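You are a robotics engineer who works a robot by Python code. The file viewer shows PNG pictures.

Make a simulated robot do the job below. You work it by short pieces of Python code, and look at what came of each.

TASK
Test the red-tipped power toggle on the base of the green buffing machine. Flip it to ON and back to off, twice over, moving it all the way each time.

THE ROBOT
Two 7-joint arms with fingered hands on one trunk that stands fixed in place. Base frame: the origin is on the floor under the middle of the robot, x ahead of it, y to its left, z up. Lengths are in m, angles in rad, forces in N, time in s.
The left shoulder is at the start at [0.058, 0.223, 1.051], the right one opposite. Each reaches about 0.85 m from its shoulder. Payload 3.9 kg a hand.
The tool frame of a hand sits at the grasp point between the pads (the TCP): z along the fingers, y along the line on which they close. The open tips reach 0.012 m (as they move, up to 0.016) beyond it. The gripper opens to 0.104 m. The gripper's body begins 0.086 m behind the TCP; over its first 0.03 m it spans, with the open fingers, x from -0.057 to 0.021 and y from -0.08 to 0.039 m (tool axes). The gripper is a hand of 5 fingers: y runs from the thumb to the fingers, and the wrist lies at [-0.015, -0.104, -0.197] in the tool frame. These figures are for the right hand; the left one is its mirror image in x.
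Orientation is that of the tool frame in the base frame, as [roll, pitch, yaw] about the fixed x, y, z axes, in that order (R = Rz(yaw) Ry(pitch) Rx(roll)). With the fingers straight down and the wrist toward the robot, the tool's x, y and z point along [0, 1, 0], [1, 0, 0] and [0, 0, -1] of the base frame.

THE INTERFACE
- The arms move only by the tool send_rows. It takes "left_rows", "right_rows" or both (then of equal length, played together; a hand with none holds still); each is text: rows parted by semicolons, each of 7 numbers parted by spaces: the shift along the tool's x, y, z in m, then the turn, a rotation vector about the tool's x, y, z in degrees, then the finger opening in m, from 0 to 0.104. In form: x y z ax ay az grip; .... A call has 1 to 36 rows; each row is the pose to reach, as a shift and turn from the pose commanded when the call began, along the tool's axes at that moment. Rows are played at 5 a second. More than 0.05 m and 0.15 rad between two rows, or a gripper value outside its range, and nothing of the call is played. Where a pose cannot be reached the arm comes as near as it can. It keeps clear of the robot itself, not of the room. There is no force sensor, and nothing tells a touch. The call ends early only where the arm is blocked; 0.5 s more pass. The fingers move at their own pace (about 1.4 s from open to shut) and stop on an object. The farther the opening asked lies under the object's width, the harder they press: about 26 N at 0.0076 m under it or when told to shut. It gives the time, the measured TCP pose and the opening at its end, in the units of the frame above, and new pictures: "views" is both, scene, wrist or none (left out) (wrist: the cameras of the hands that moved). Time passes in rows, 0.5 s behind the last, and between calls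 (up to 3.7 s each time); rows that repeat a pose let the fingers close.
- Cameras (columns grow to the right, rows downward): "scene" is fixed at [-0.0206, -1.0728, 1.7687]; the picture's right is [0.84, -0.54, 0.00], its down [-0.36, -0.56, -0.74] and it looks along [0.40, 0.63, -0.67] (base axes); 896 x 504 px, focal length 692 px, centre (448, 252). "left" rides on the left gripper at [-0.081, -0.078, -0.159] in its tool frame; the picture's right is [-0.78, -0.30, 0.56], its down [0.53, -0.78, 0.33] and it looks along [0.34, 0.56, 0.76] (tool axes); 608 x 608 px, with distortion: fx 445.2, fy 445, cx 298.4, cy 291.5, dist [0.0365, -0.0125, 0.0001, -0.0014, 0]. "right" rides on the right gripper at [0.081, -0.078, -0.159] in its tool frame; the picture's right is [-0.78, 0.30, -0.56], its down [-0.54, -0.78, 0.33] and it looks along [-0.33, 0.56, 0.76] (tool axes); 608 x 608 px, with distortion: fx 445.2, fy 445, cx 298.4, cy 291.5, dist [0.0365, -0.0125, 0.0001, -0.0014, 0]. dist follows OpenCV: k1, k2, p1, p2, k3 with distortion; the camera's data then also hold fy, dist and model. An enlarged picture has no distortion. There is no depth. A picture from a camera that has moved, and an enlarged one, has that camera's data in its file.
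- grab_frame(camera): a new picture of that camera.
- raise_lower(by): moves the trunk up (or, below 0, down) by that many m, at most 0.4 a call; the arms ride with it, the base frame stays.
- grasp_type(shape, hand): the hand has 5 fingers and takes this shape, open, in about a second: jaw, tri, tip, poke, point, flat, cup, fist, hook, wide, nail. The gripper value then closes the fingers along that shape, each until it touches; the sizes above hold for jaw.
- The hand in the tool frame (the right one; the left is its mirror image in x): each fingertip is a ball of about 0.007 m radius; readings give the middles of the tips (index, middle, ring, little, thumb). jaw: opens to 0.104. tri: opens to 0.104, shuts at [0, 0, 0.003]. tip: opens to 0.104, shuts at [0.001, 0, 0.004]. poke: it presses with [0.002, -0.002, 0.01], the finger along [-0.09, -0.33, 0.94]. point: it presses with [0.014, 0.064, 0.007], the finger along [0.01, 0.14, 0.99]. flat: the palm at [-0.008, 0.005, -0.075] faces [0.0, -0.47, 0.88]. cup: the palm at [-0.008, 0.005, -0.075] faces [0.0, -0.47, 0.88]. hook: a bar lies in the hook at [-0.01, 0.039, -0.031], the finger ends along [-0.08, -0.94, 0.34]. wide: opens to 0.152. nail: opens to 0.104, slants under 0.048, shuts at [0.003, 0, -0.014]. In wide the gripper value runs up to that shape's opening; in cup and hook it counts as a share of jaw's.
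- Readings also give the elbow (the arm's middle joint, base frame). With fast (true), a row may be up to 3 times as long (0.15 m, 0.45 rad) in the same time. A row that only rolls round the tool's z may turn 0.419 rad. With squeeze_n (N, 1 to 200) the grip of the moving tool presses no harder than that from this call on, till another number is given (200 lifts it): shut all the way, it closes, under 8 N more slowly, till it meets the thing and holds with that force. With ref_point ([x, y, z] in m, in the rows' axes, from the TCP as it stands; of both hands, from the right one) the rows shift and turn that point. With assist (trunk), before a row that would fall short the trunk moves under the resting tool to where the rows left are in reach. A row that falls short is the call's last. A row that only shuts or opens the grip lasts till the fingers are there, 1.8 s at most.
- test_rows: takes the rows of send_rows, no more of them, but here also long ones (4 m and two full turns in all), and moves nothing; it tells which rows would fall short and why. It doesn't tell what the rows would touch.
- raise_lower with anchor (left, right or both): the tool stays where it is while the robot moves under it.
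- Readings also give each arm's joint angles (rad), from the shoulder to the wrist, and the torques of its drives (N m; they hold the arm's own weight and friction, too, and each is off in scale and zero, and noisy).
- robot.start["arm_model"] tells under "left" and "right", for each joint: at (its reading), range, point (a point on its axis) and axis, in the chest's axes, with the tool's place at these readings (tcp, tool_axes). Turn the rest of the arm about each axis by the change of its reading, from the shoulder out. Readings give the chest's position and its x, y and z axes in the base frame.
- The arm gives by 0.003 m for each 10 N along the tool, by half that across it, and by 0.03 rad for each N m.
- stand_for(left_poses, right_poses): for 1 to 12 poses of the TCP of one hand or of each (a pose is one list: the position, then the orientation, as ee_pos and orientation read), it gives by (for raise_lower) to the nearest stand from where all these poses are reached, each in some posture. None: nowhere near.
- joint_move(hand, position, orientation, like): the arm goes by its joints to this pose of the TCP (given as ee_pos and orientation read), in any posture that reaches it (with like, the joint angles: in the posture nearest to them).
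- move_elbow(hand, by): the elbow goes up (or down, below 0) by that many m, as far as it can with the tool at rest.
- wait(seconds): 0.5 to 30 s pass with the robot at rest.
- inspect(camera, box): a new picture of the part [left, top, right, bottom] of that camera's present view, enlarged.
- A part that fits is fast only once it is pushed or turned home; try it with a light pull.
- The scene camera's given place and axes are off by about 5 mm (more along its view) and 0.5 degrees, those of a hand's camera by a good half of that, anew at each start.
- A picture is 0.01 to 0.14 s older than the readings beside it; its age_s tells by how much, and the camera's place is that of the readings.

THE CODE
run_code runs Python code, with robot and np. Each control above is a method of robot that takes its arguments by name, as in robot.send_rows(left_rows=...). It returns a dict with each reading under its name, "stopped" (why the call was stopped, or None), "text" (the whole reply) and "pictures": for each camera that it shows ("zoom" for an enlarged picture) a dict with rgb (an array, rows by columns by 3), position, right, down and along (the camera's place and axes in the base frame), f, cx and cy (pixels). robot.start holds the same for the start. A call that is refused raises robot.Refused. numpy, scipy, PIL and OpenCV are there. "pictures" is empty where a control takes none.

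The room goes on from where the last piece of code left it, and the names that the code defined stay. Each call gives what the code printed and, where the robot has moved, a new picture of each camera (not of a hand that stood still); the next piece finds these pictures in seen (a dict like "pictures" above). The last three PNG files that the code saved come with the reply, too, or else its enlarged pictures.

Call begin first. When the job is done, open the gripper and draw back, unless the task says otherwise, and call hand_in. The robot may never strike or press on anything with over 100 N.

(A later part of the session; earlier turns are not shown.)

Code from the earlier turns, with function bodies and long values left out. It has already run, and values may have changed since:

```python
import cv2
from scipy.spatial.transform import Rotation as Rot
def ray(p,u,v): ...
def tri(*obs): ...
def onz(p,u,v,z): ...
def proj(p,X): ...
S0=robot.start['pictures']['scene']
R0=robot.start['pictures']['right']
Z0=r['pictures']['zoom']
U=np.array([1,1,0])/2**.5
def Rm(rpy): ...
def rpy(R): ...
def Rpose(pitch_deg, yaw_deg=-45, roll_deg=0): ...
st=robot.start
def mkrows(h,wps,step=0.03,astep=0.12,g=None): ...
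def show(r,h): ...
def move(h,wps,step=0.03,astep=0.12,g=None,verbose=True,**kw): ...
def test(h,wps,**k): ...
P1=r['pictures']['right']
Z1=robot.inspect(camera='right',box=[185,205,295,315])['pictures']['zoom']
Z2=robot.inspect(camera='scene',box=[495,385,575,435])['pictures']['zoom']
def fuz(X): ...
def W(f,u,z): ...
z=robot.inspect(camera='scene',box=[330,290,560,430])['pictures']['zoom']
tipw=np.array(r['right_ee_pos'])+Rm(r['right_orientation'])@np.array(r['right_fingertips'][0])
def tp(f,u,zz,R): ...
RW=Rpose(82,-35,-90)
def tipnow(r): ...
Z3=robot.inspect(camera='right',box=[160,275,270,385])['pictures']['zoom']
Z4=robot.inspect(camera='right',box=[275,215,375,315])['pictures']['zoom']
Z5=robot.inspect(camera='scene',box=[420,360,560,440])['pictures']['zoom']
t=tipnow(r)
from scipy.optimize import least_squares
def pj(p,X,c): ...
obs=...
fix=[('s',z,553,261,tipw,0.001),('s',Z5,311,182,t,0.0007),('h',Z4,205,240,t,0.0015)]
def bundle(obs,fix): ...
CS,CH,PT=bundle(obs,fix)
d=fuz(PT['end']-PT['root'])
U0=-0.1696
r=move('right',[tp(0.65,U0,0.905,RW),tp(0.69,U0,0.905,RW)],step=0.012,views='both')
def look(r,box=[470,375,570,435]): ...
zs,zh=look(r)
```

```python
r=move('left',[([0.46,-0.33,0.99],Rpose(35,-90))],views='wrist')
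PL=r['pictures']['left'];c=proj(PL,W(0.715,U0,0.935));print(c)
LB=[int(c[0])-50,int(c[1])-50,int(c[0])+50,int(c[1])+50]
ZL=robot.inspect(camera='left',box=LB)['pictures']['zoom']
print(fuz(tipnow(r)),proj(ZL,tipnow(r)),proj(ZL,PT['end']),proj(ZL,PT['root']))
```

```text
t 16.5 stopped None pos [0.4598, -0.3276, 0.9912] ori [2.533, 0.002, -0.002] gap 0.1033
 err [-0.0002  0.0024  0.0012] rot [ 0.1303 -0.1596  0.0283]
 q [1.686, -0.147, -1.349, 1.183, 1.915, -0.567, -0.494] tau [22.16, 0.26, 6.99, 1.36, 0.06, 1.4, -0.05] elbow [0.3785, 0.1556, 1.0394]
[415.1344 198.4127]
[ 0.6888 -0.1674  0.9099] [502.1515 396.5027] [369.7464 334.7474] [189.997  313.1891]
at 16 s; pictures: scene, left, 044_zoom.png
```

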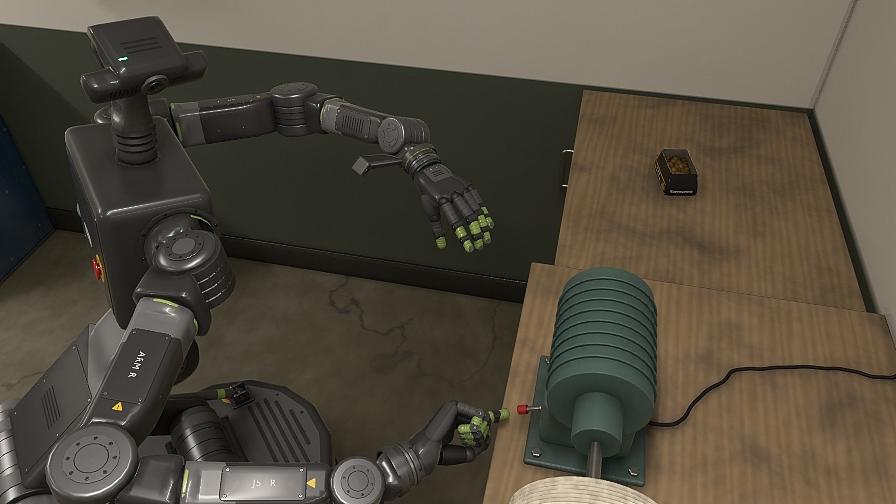

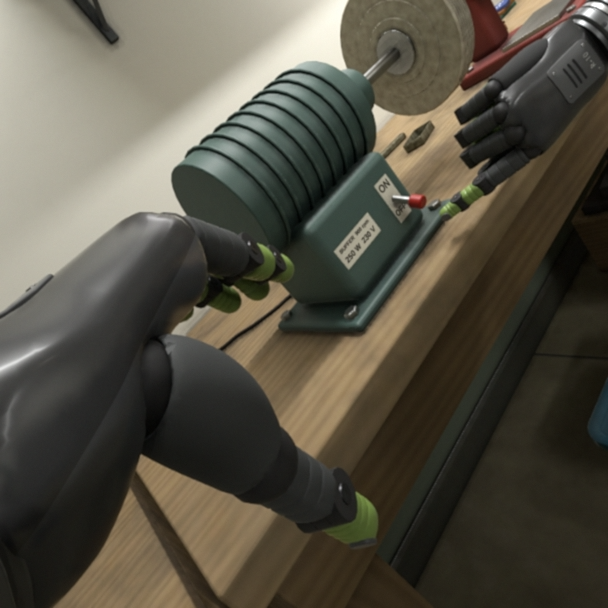

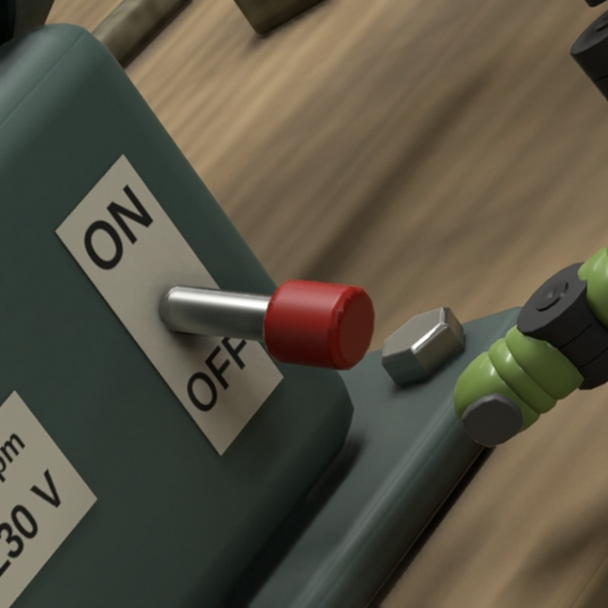

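```python
def redc(p):
    a=p['rgb'].astype(int);m=((a[...,0]>1.9*a[...,1]+8)&(a[...,0]>1.9*a[...,2]+8)&(a[...,0]>40)).astype(np.uint8)
    m=cv2.morphologyEx(m,cv2.MORPH_OPEN,np.ones((3,3),np.uint8))
    n,l,s,c=cv2.connectedComponentsWithStats(m);k=1+np.argmax(s[1:,4])
    hull=cv2.convexHull(np.argwhere(l==k)[:,::-1].astype(np.int32));M=cv2.moments(hull)
    return M['m10']/M['m00'],M['m01']/M['m00'],M['m00']
def onU(p,u,v):
    o,d=ray(p,u,v);return fuz(o+d*(U0-o@U)/(d@U))
rootL=onU(ZL,177,309)
c=redc(ZL);X=onU(ZL,*c[:2]);print(c,X,rootL,np.degrees(np.arctan2(X[2]-rootL[2],rootL[0]-X[0])))
piv=rootL+np.array([0.001,0,0.0005])
def state(tag='',scene=True):
    zl=robot.inspect(camera='left',box=[LB[0],LB[1]-10,LB[2],LB[3]-10])['pictures']['zoom']
    c=redc(zl);X=onU(zl,*c[:2])
    print(tag,'cap',X,'area',c[2],'angle %.1f'%np.degrees(np.arctan2(X[2]-piv[2],piv[0]-X[0])))
    if scene: robot.inspect(camera='scene',box=[470,370,570,430])
    return zl
OFFS=np.array([0.001,-0.002,-0.0045])
def go(*pts,step=0.006,**k):
    r=move('right',[tp(*(np.array([f,U0,zz])+OFFS),RW) for f,zz in pts],step=step,verbose=False,**k)
    print('t',r['time_s'],'tip',fuz(tipnow(r)),'stopped',r['stopped'],'finger',r['right_fingertips'][0],'tau',r['right_joint torques'])
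    return r
r=go((0.69,0.905),(0.7135,0.905));state()
```

```text
(318.36382920630916, 323.2909289479764, 7935.5) [ 0.7148 -0.1696  0.9312] [ 0.7403 -0.1696  0.9422] -23.358594451093843
t 18.6 tip [ 0.7124 -0.1701  0.9037] stopped None finger [0.0123, 0.0586, 0.0029] tau [-2.5, -1.25, 7.72, 0.93, 0.62, 0.29, 0.1]
 cap [ 0.7143 -0.1696  0.9315] area 7834.0 angle -22.7
at 19 s; pictures: scene, right, 047_zoom.png, 048_zoom.png
```

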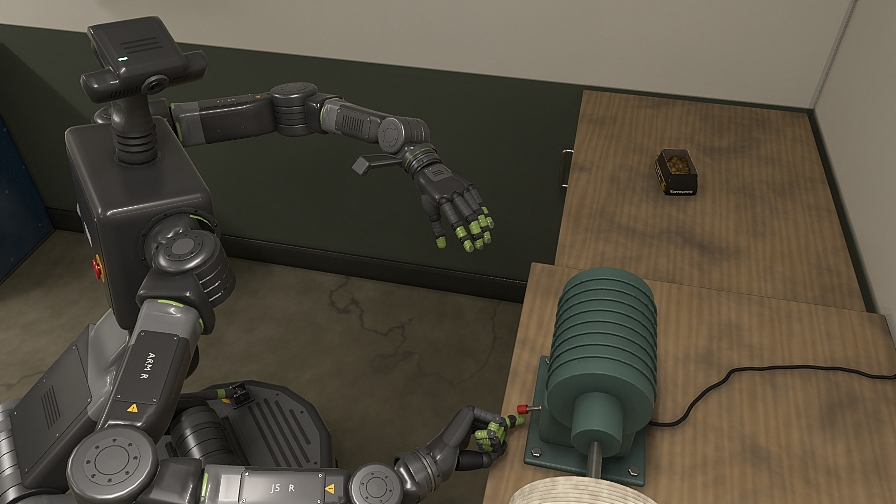

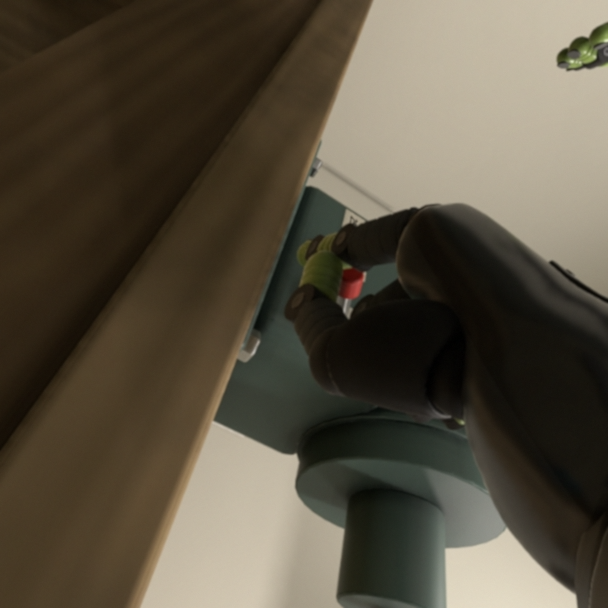

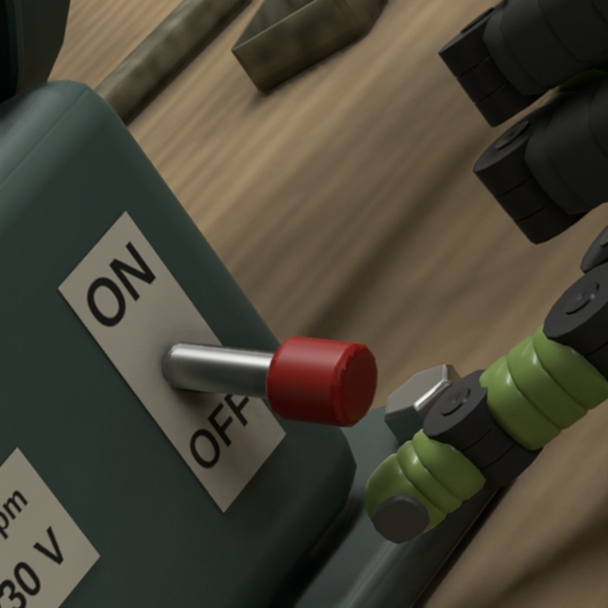

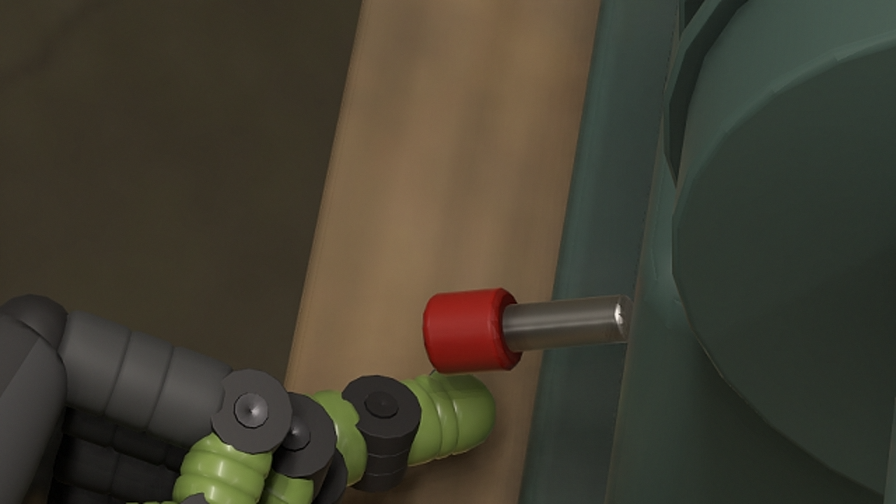

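```python
r=go((0.7135,0.924),step=0.003);state('half',scene=False)
r=go((0.7125,0.933),step=0.003);state('up')
```

```text
t 20.4 tip [ 0.7045 -0.1637  0.921 ] stopped None finger [0.0139, 0.0661, -0.0036] tau [-1.75, -0.15, 7.79, 0.84, 0.75, 0.32, 0.12]
half cap [ 0.7126 -0.1696  0.9387] area 7958.5 angle -8.0
t 21.9 tip [ 0.7087 -0.1698  0.9296] stopped None finger [0.014, 0.0611, 0.0001] tau [-2.25, -0.8, 7.66, 0.51, 0.65, 0.33, 0.12]
up cap [ 0.7178 -0.1696  0.9532] area 8163.5 angle 24.0
at 23 s; pictures: scene, right, 051_zoom.png, 053_zoom.png, 054_zoom.png
```

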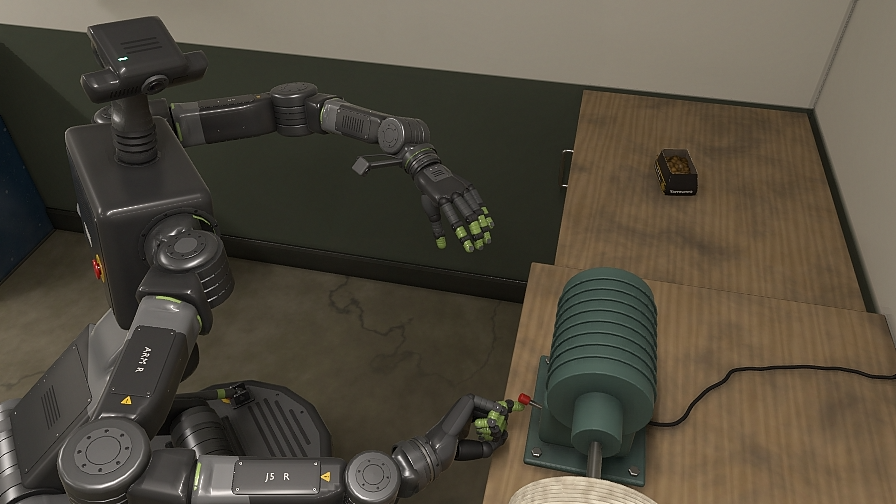

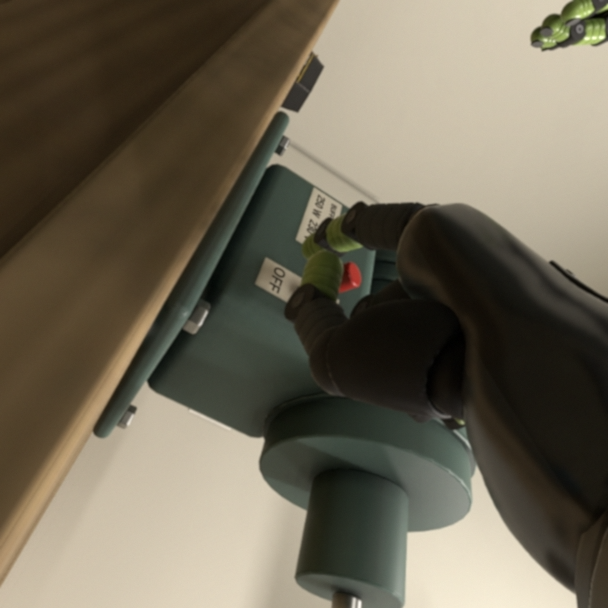

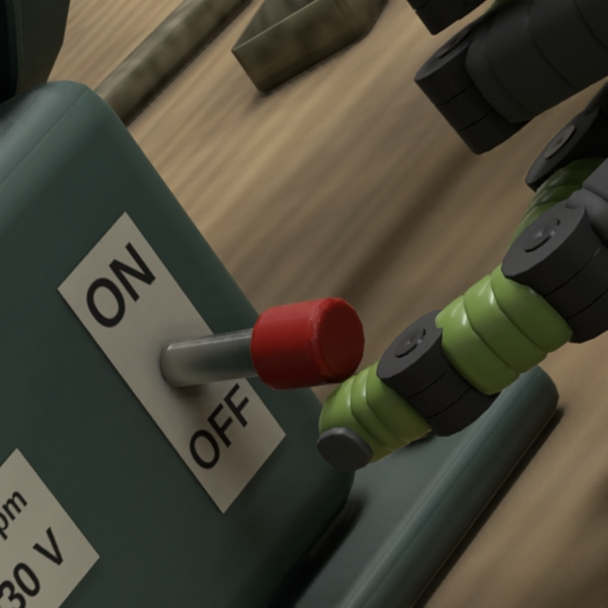

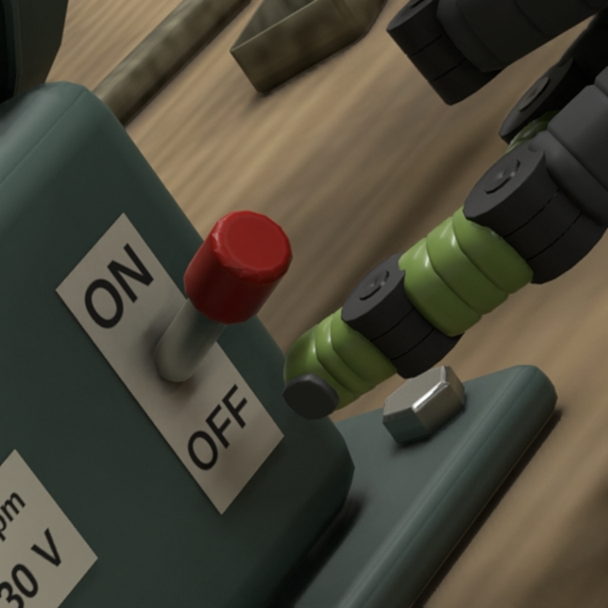

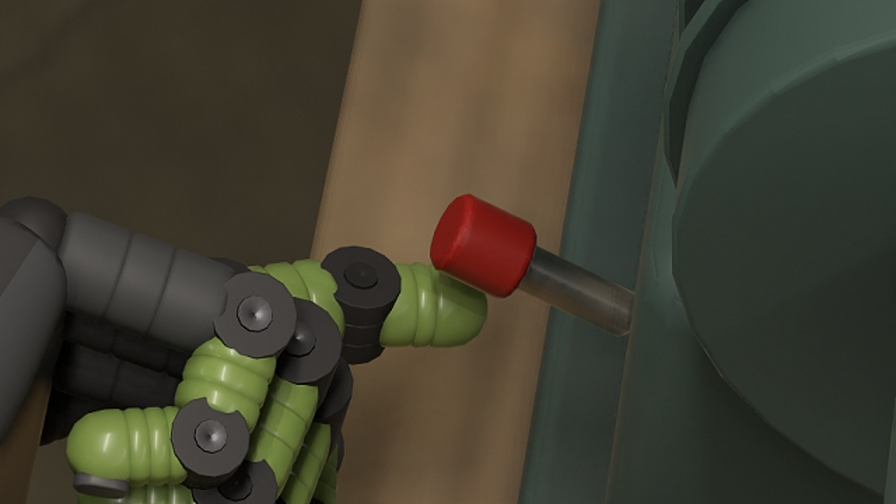

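```python
OFFS=np.array([0.002,-0.002,-0.002])
r=go((0.7115,0.940),step=0.003);state('at stop')
```

```text
t 26.2 tip [ 0.7092 -0.1691  0.9404] stopped None finger [0.014, 0.062, -0.0005] tau [-2.65, -0.28, 8.21, 0.39, 0.63, 0.17, 0.15]
at stop cap [ 0.7177 -0.1696  0.9537] area 7753.0 angle 24.9
at 28 s; pictures: scene, right, 057_zoom.png, 058_zoom.png
```

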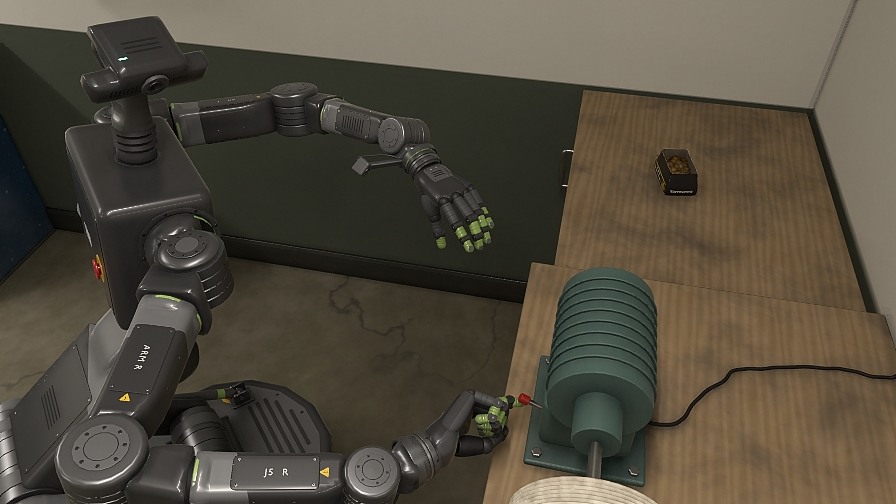

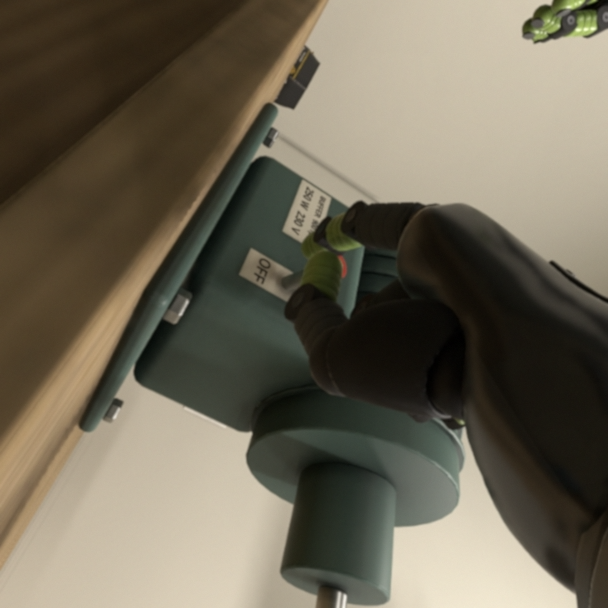

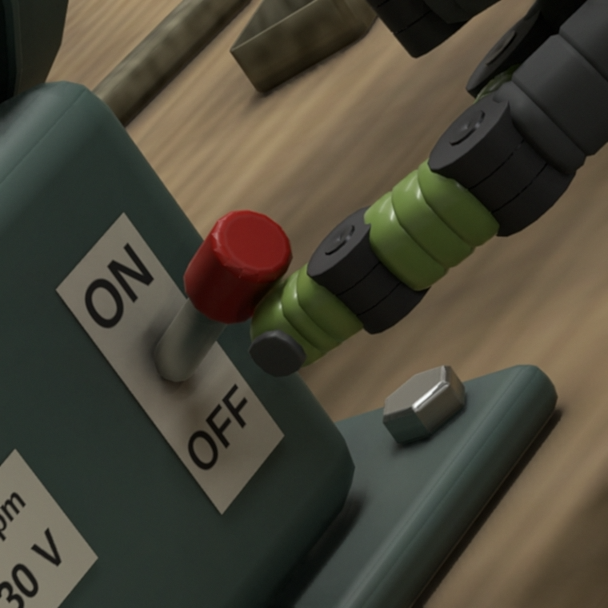

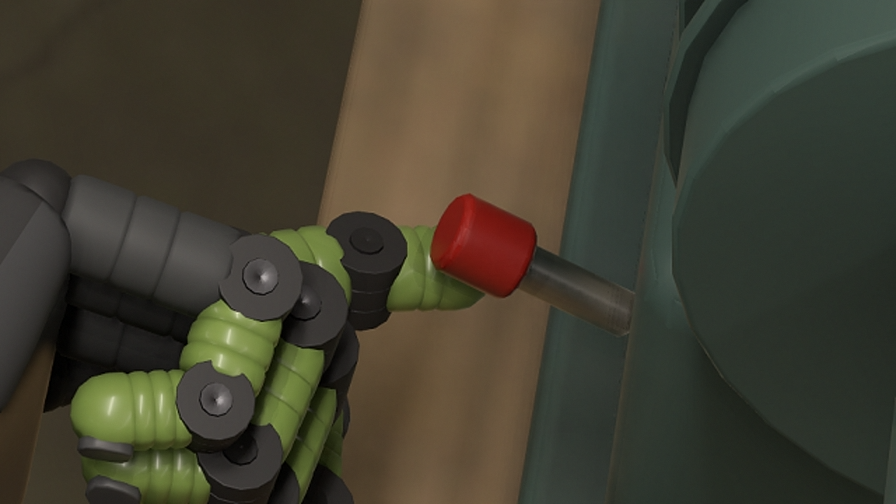

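```python
r=go((0.7115,0.934),(0.682,0.934),(0.682,0.978),step=0.008)
OFFS=np.array([0.002,-0.004,-0.002])
r=go((0.7135,0.978),step=0.006);state('above')
```

```text
t 32.1 tip [ 0.6789 -0.1677  0.9785] stopped None finger [0.014, 0.062, -0.0005] tau [-3.08, 2.25, 7.37, 0.16, 0.62, 0.15, 0.12]
t 33.9 tip [ 0.7107 -0.1695  0.9765] stopped None finger [0.014, 0.062, -0.0005] tau [-2.93, 1.75, 8.04, -0.11, 0.63, 0.13, 0.15]
above cap [ 0.7179 -0.1696  0.9531] area 8158.5 angle 24.1
at 35 s; pictures: scene, right, 062_zoom.png, 063_zoom.png
```

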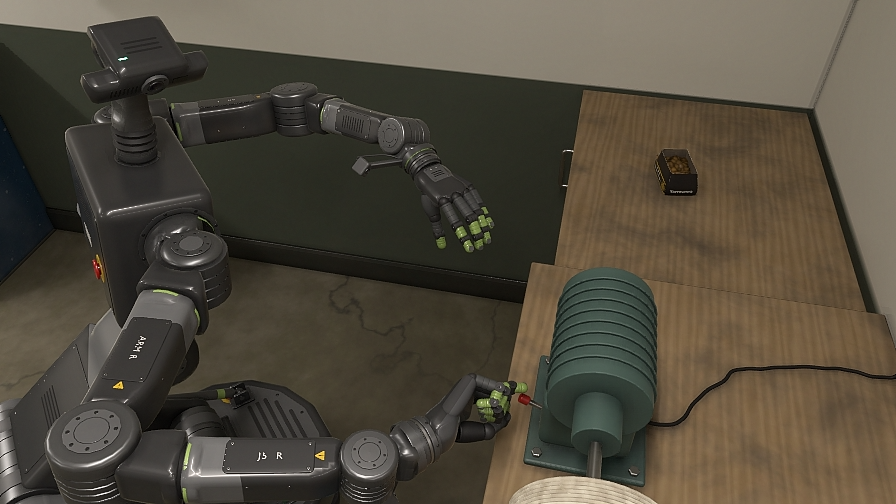

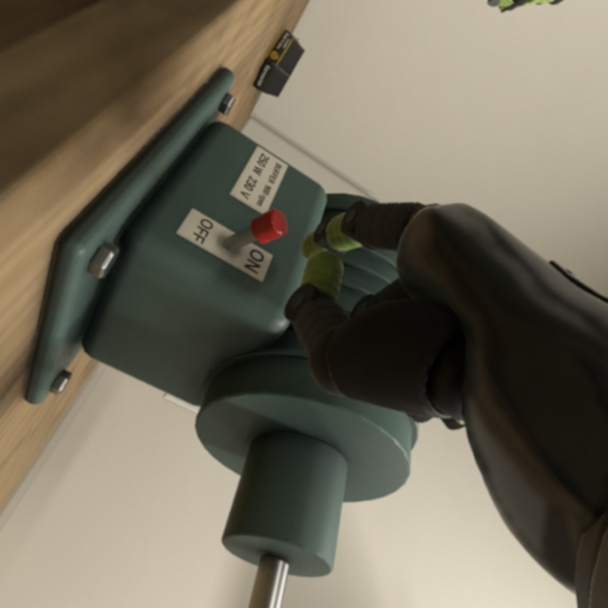

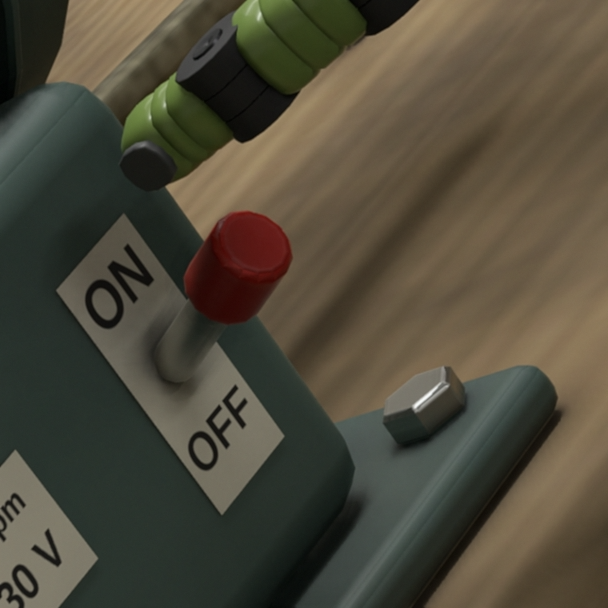

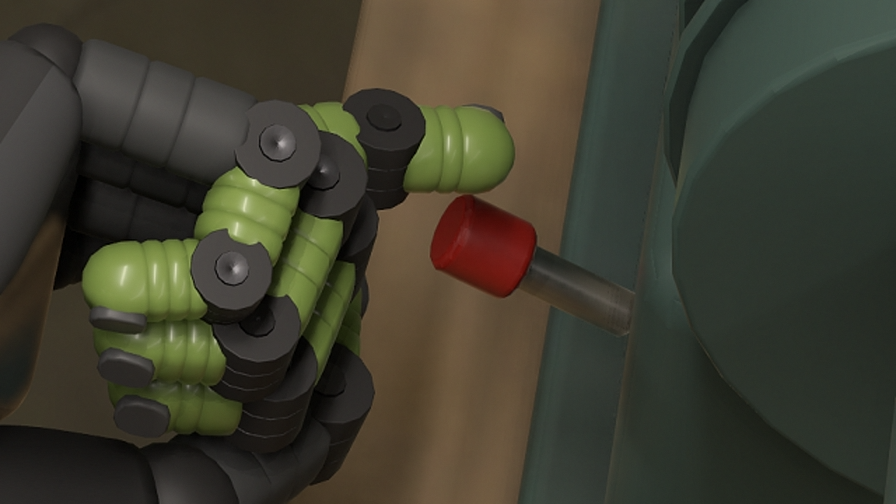

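```python
OFFS=np.array([0.004,-0.005,-0.002])
r=go((0.7135,0.976),(0.7135,0.960),step=0.003);state('half',scene=False)
r=go((0.7125,0.950),step=0.003);state('down')
```

```text
t 38.9 tip [ 0.7127 -0.1689  0.9617] stopped None finger [0.0124, 0.0623, 0.0005] tau [-2.9, 1.4, 7.44, 0.71, 0.48, 0.16, 0.08]
half cap [ 0.7159 -0.1696  0.947 ] area 7417.0 angle 9.5
t 40.9 tip [ 0.7129 -0.1687  0.9509] stopped None finger [0.0141, 0.0633, 0.0009] tau [-2.31, 0.45, 7.27, -0.09, 0.57, 0.14, 0.09]
down cap [ 0.7156 -0.1696  0.9398] area 5563.0 angle -6.4
at 42 s; pictures: scene, right, 066_zoom.png, 068_zoom.png, 069_zoom.png
```

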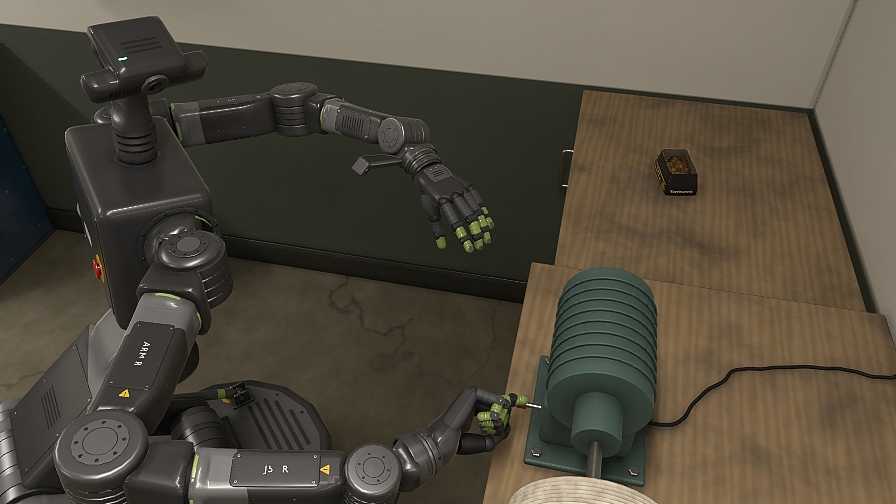

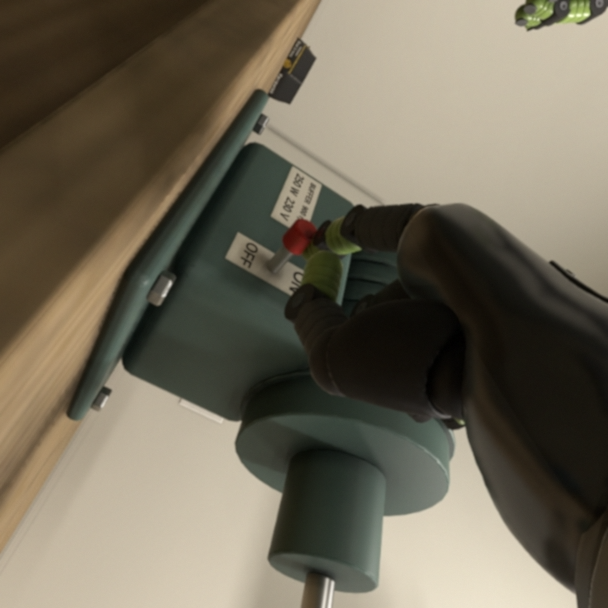

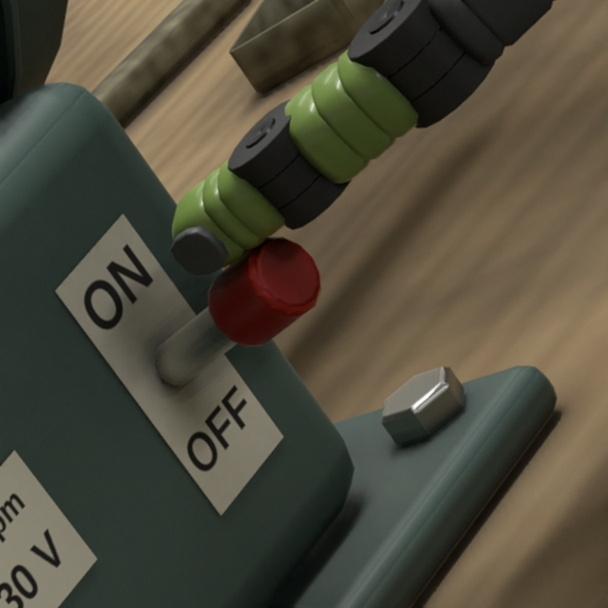

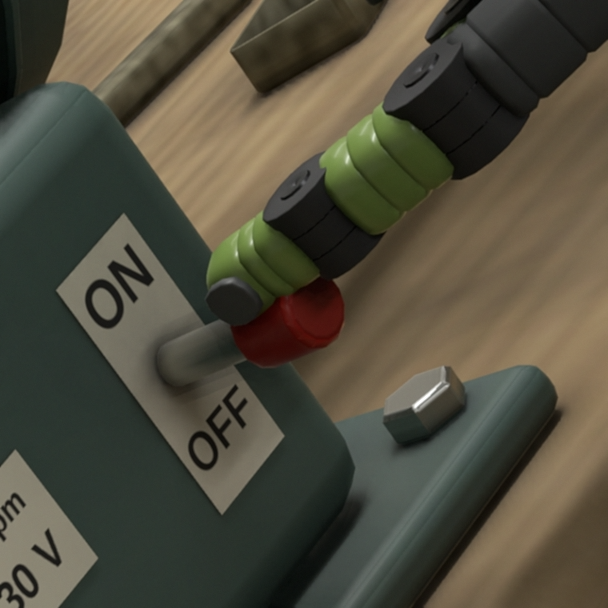

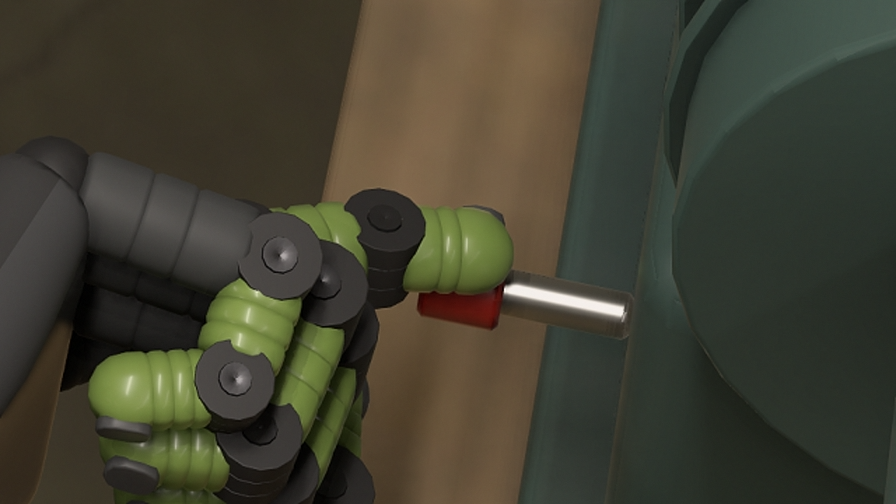

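```python
OFFS=np.array([0.004,-0.006,-0.002])
r=go((0.7115,0.941),step=0.003);state('down')
```

```text
t 45.3 tip [ 0.7118 -0.1712  0.9419] stopped None finger [0.0128, 0.0627, 0.0004] tau [-2.02, 0.03, 7.59, 0.13, 0.67, 0.17, 0.07]
down cap [ 0.7176 -0.1696  0.9282] area 7427.5 angle -31.6
at 45 s; pictures: scene, right, 072_zoom.png, 073_zoom.png
```

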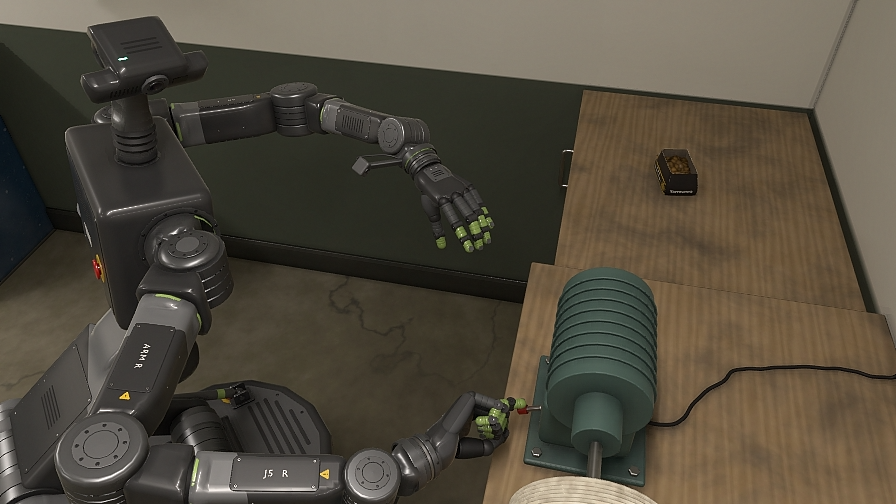

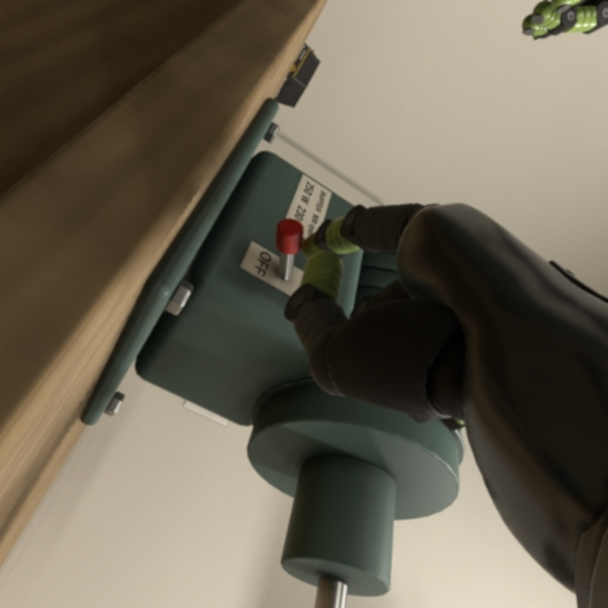

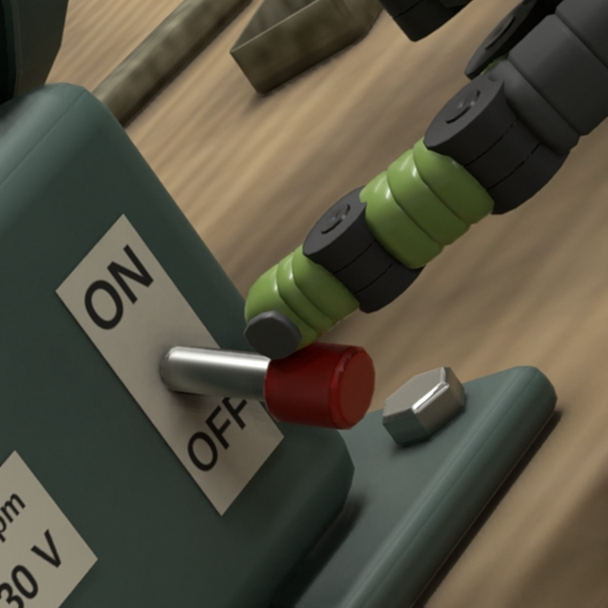

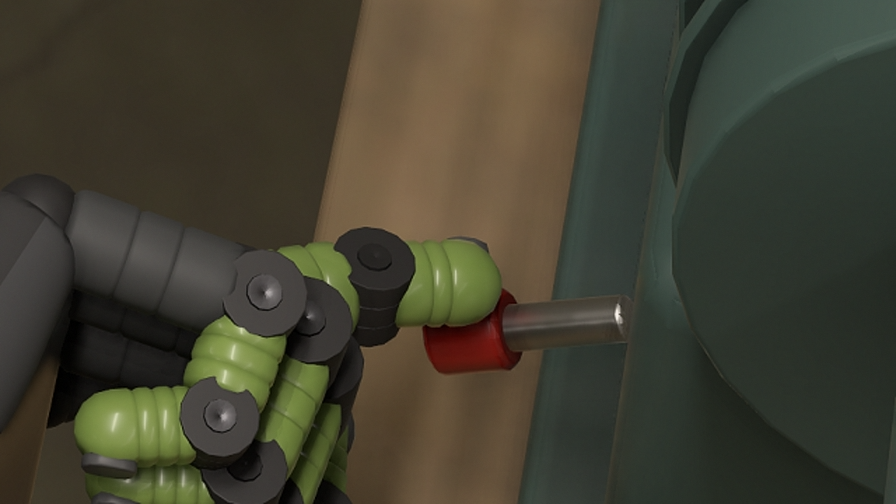

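```python
r=go((0.7115,0.948),(0.682,0.948),(0.682,0.905),step=0.008);state('free',scene=False)
OFFS=np.array([0.004,-0.006,-0.004])
r=go((0.7135,0.905),step=0.006);state('below')
```

```text
t 48.0 tip [ 0.6829 -0.1712  0.9065] stopped None finger [0.0128, 0.0627, 0.0004] tau [-3.4, -0.83, 7.19, 1.34, 0.6, 0.27, 0.07]
free cap [ 0.7169 -0.1696  0.9292] area 7489.5 angle -29.1
t 49.6 tip [ 0.7131 -0.1704  0.9047] stopped None finger [0.0128, 0.0627, 0.0004] tau [-2.19, -0.93, 7.68, 1.03, 0.66, 0.29, 0.11]
below cap [ 0.7178 -0.1696  0.9287] area 7928.5 angle -30.9
at 50 s; pictures: scene, right, 076_zoom.png, 078_zoom.png, 079_zoom.png
```

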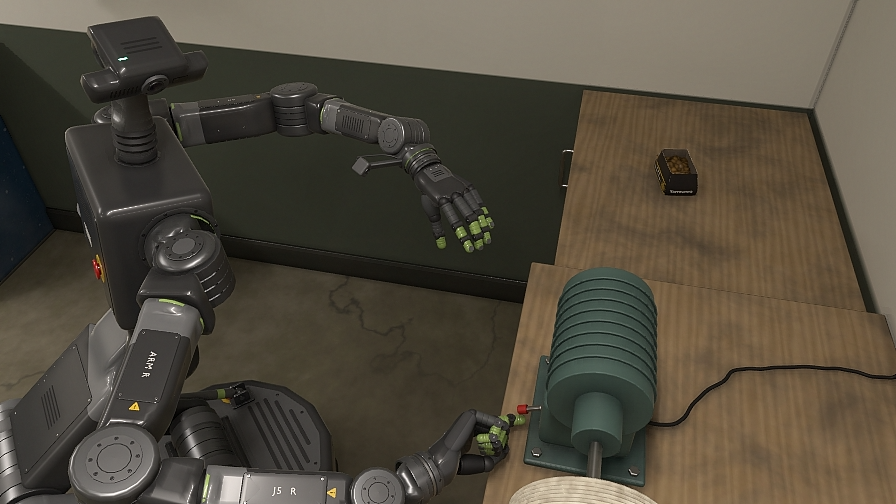

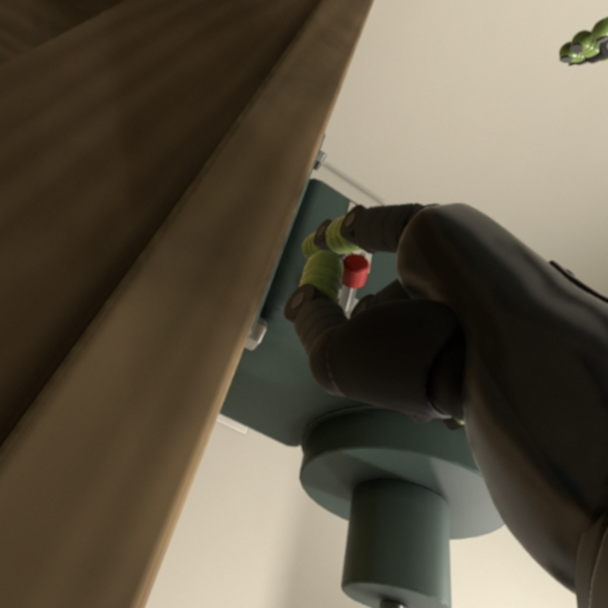

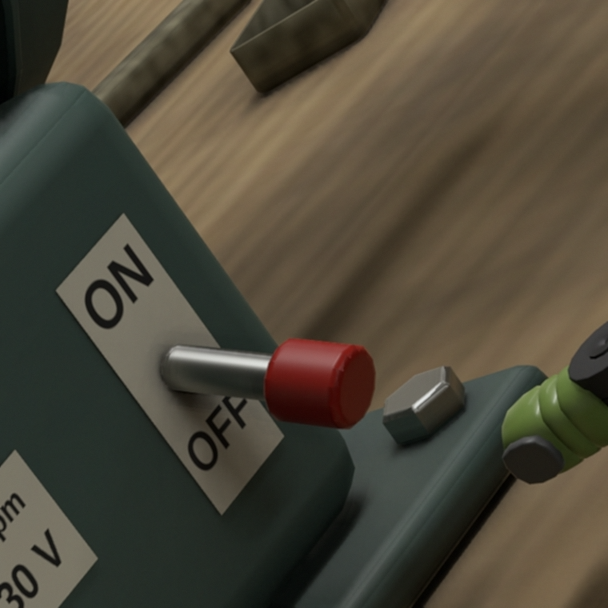

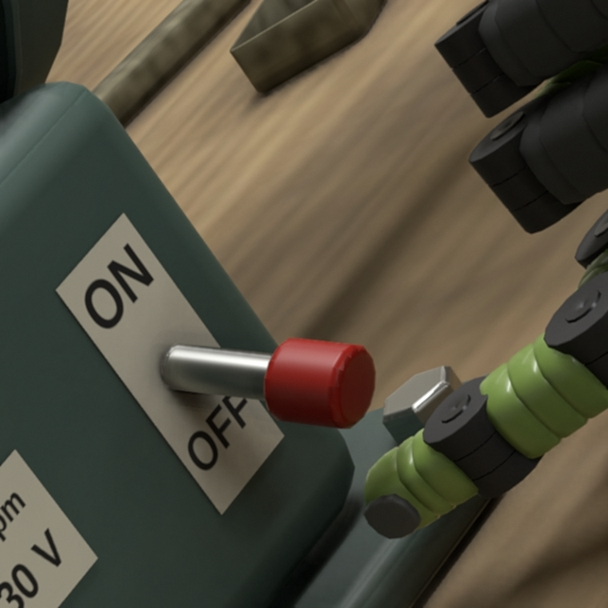

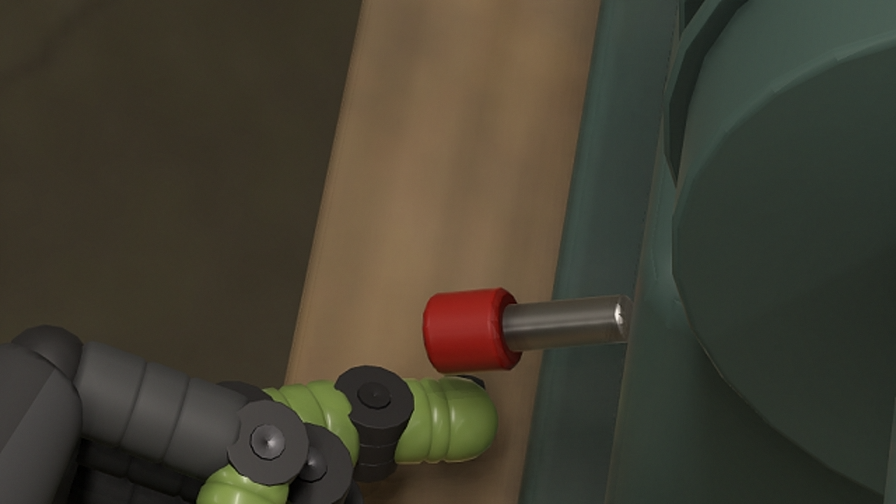

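```python
OFFS=np.array([0.004,-0.0072,-0.002])
r=go((0.7135,0.908),(0.7135,0.926),(0.7115,0.939),step=0.003);state('up')
```

```text
t 52.5 tip [ 0.7108 -0.1715  0.9379] stopped None finger [0.0141, 0.0634, 0.0002] tau [-2.94, 0.83, 8.1, 0.11, 0.64, 0.3, 0.15]
up cap [ 0.7177 -0.1696  0.9533] area 8128.0 angle 24.1
at 54 s; pictures: scene, right, 082_zoom.png, 083_zoom.png
```

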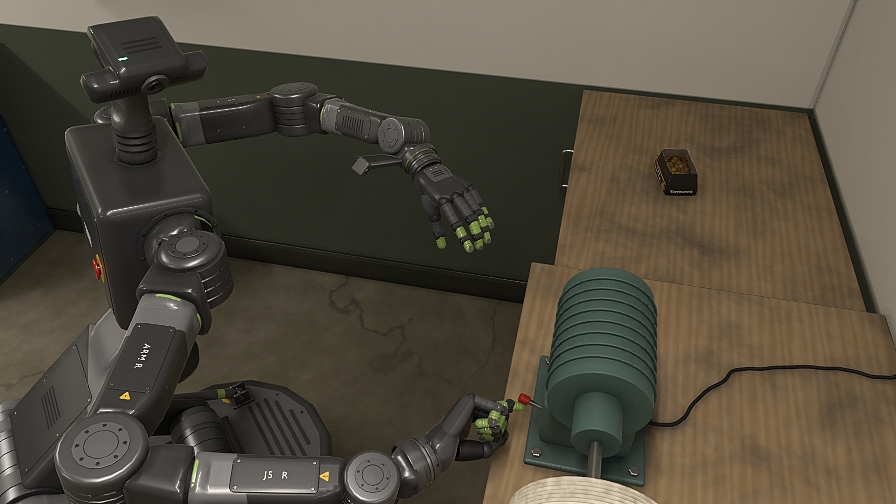

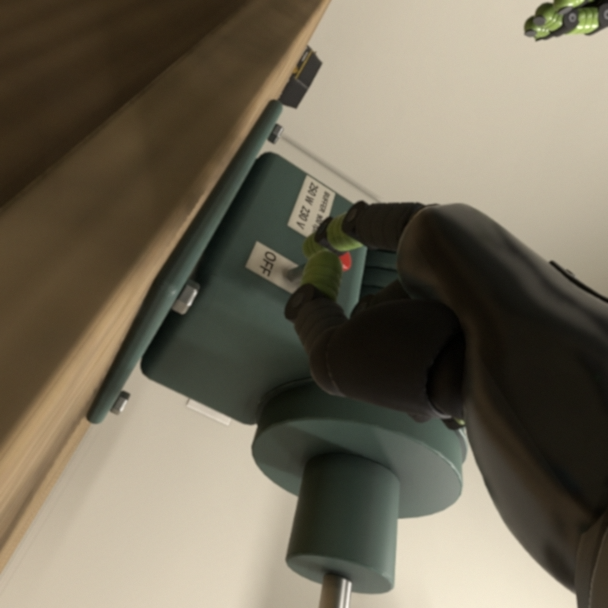

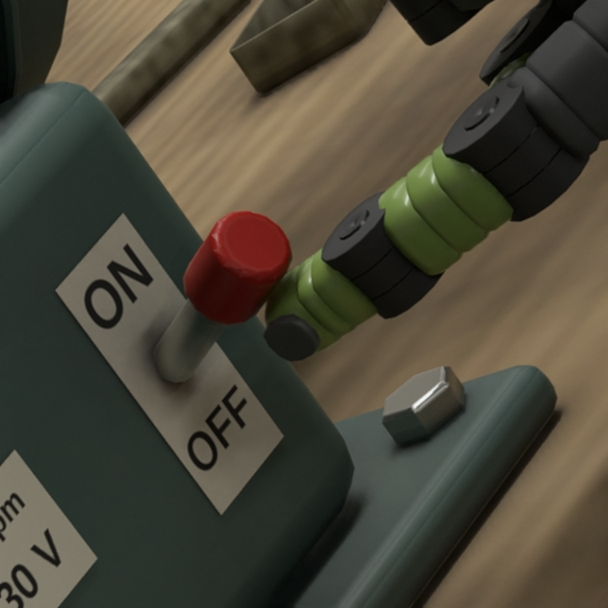

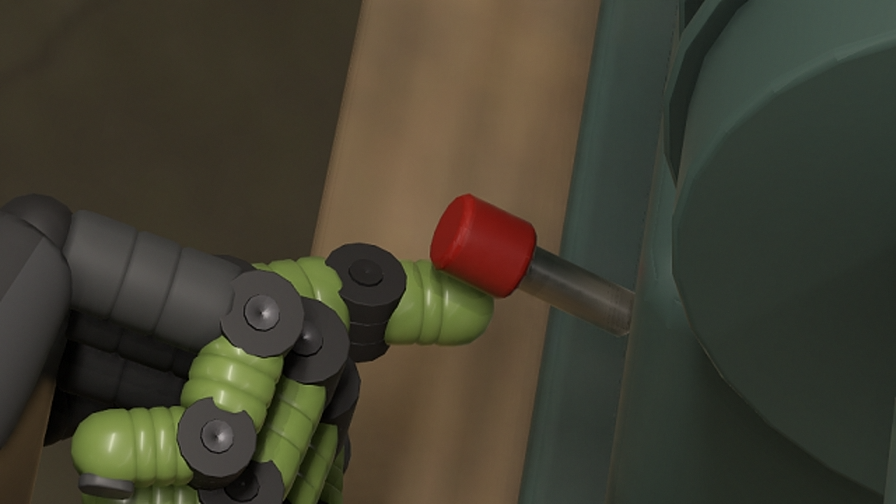

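```python
r=go((0.7115,0.934),(0.680,0.934),(0.680,0.978),step=0.008)
OFFS=np.array([0.004,-0.0065,-0.002])
r=go((0.7135,0.978),step=0.006);state('above',scene=False)
r=go((0.7135,0.960),(0.7115,0.941),step=0.003);state('down')
```

```text
t 58.6 tip [ 0.6795 -0.1721  0.9786] stopped None finger [0.0141, 0.0634, 0.0002] tau [-3.89, 1.68, 7.74, -0.22, 0.64, 0.19, 0.11]
t 60.4 tip [ 0.7131 -0.1708  0.9777] stopped None finger [0.0141, 0.0634, 0.0002] tau [-2.9, 1.97, 8.03, -0.13, 0.64, 0.03, 0.13]
above cap [ 0.7178 -0.1696  0.9531] area 8113.5 angle 23.8
t 64.2 tip [ 0.7113 -0.1708  0.941 ] stopped None finger [0.0141, 0.0634, 0.0002] tau [-1.95, 0.79, 7.59, 0.63, 0.66, 0.14, 0.08]
down cap [ 0.7176 -0.1696  0.9282] area 7354.0 angle -31.4
at 66 s; pictures: scene, 087_zoom.png, 089_zoom.png, 090_zoom.png
```

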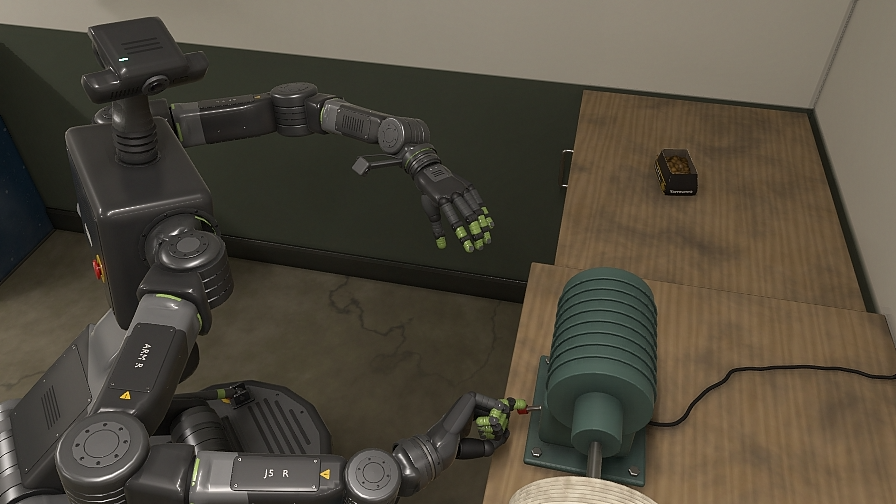

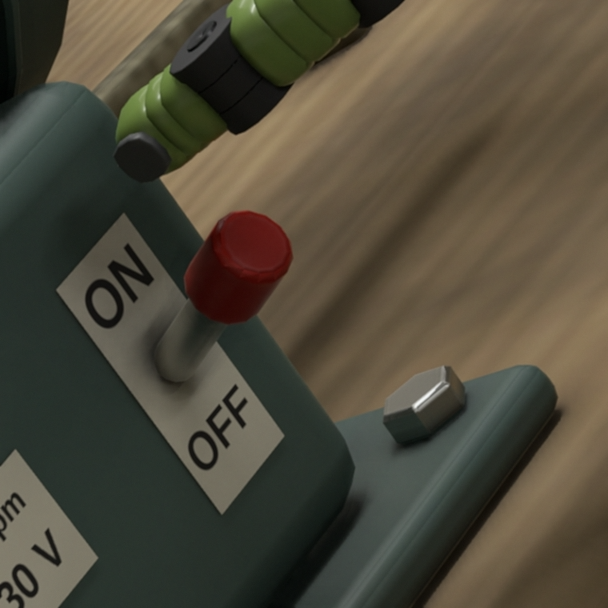

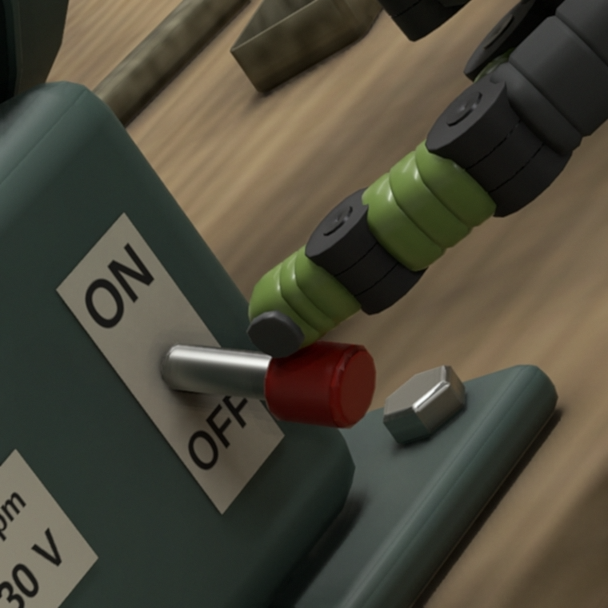

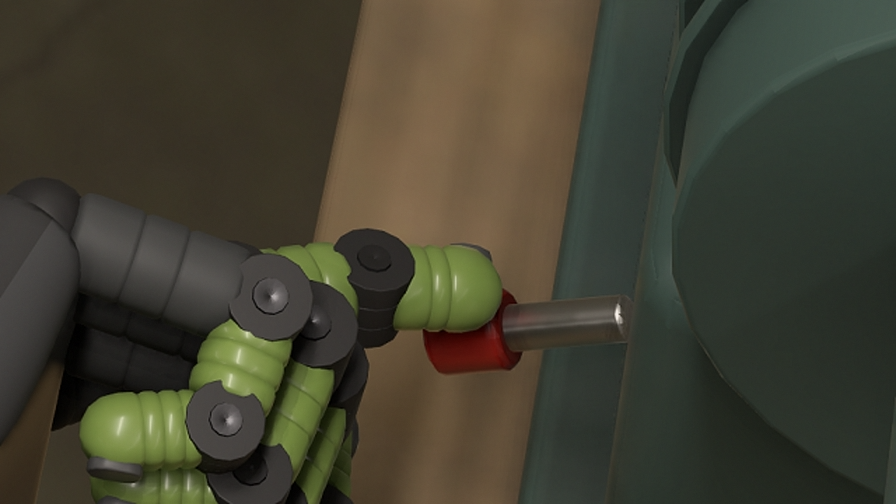

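```python
r=go((0.7115,0.949),(0.68,0.952),step=0.008)
test('right',[tp(0.60,U0,0.96,RW)])
r=go((0.61,0.96),step=0.02)
r=robot.grasp_type(shape='jaw',hand='right');print(r['right_finger_gap'],r['stopped'])
state('final',scene=False)
r=move('left',[(np.array(st['left_ee_pos']),Rm(st['left_orientation']))])
print(r['right_finger_gap'],r['left_finger_gap'])
ZF=robot.inspect(camera='scene',box=[495,385,575,435])['pictures']['zoom']
print('start',redc(Z2),'now',redc(ZF))
```

```text
t 68.4 tip [ 0.6788 -0.1712  0.9516] stopped None finger [0.0141, 0.0634, 0.0002] tau [-4.11, 0.66, 7.68, 0.09, 0.62, 0.29, 0.12]
every row is in reach
right fingertips at the last pose, as now bent (base frame): [[0.304, -0.538, 0.962], [0.22, -0.564, 0.992], [0.216, -0.564, 1.009], [0.214, -0.563, 1.021], [0.263, -0.548, 0.961]]
t 69.8 tip [ 0.6089 -0.1725  0.9573] stopped None finger [0.0141, 0.0634, 0.0002] tau [-6.16, 0.74, 7.03, 0.23, 0.63, 0.28, 0.12]
0.0933 None
final cap [ 0.7176 -0.1696  0.9287] area 7945.5 angle -30.5
t 75.1 stopped None pos [0.429, -0.0676, 1.1378] ori [-3.14, 0.002, 1.571] gap 0.1033
 err [-0.002   0.0012 -0.0003] rot [ 0.1252 -0.1146  0.0001]
 q [2.649, 0.127, -1.688, 1.553, 1.84, -1.494, 1.403] tau [14.46, 5.03, 4.66, -3.46, -1.01, 0.33, -0.07] elbow [0.2584, 0.2424, 1.3071]
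0.1014 0.1033
start (324.22318998366904, 245.87570313917618, 10103.5) now (324.45122252408004, 245.65359347987157, 10122.5)
at 75 s; pictures: scene, right, left, 096_zoom.png, 098_zoom.png
```

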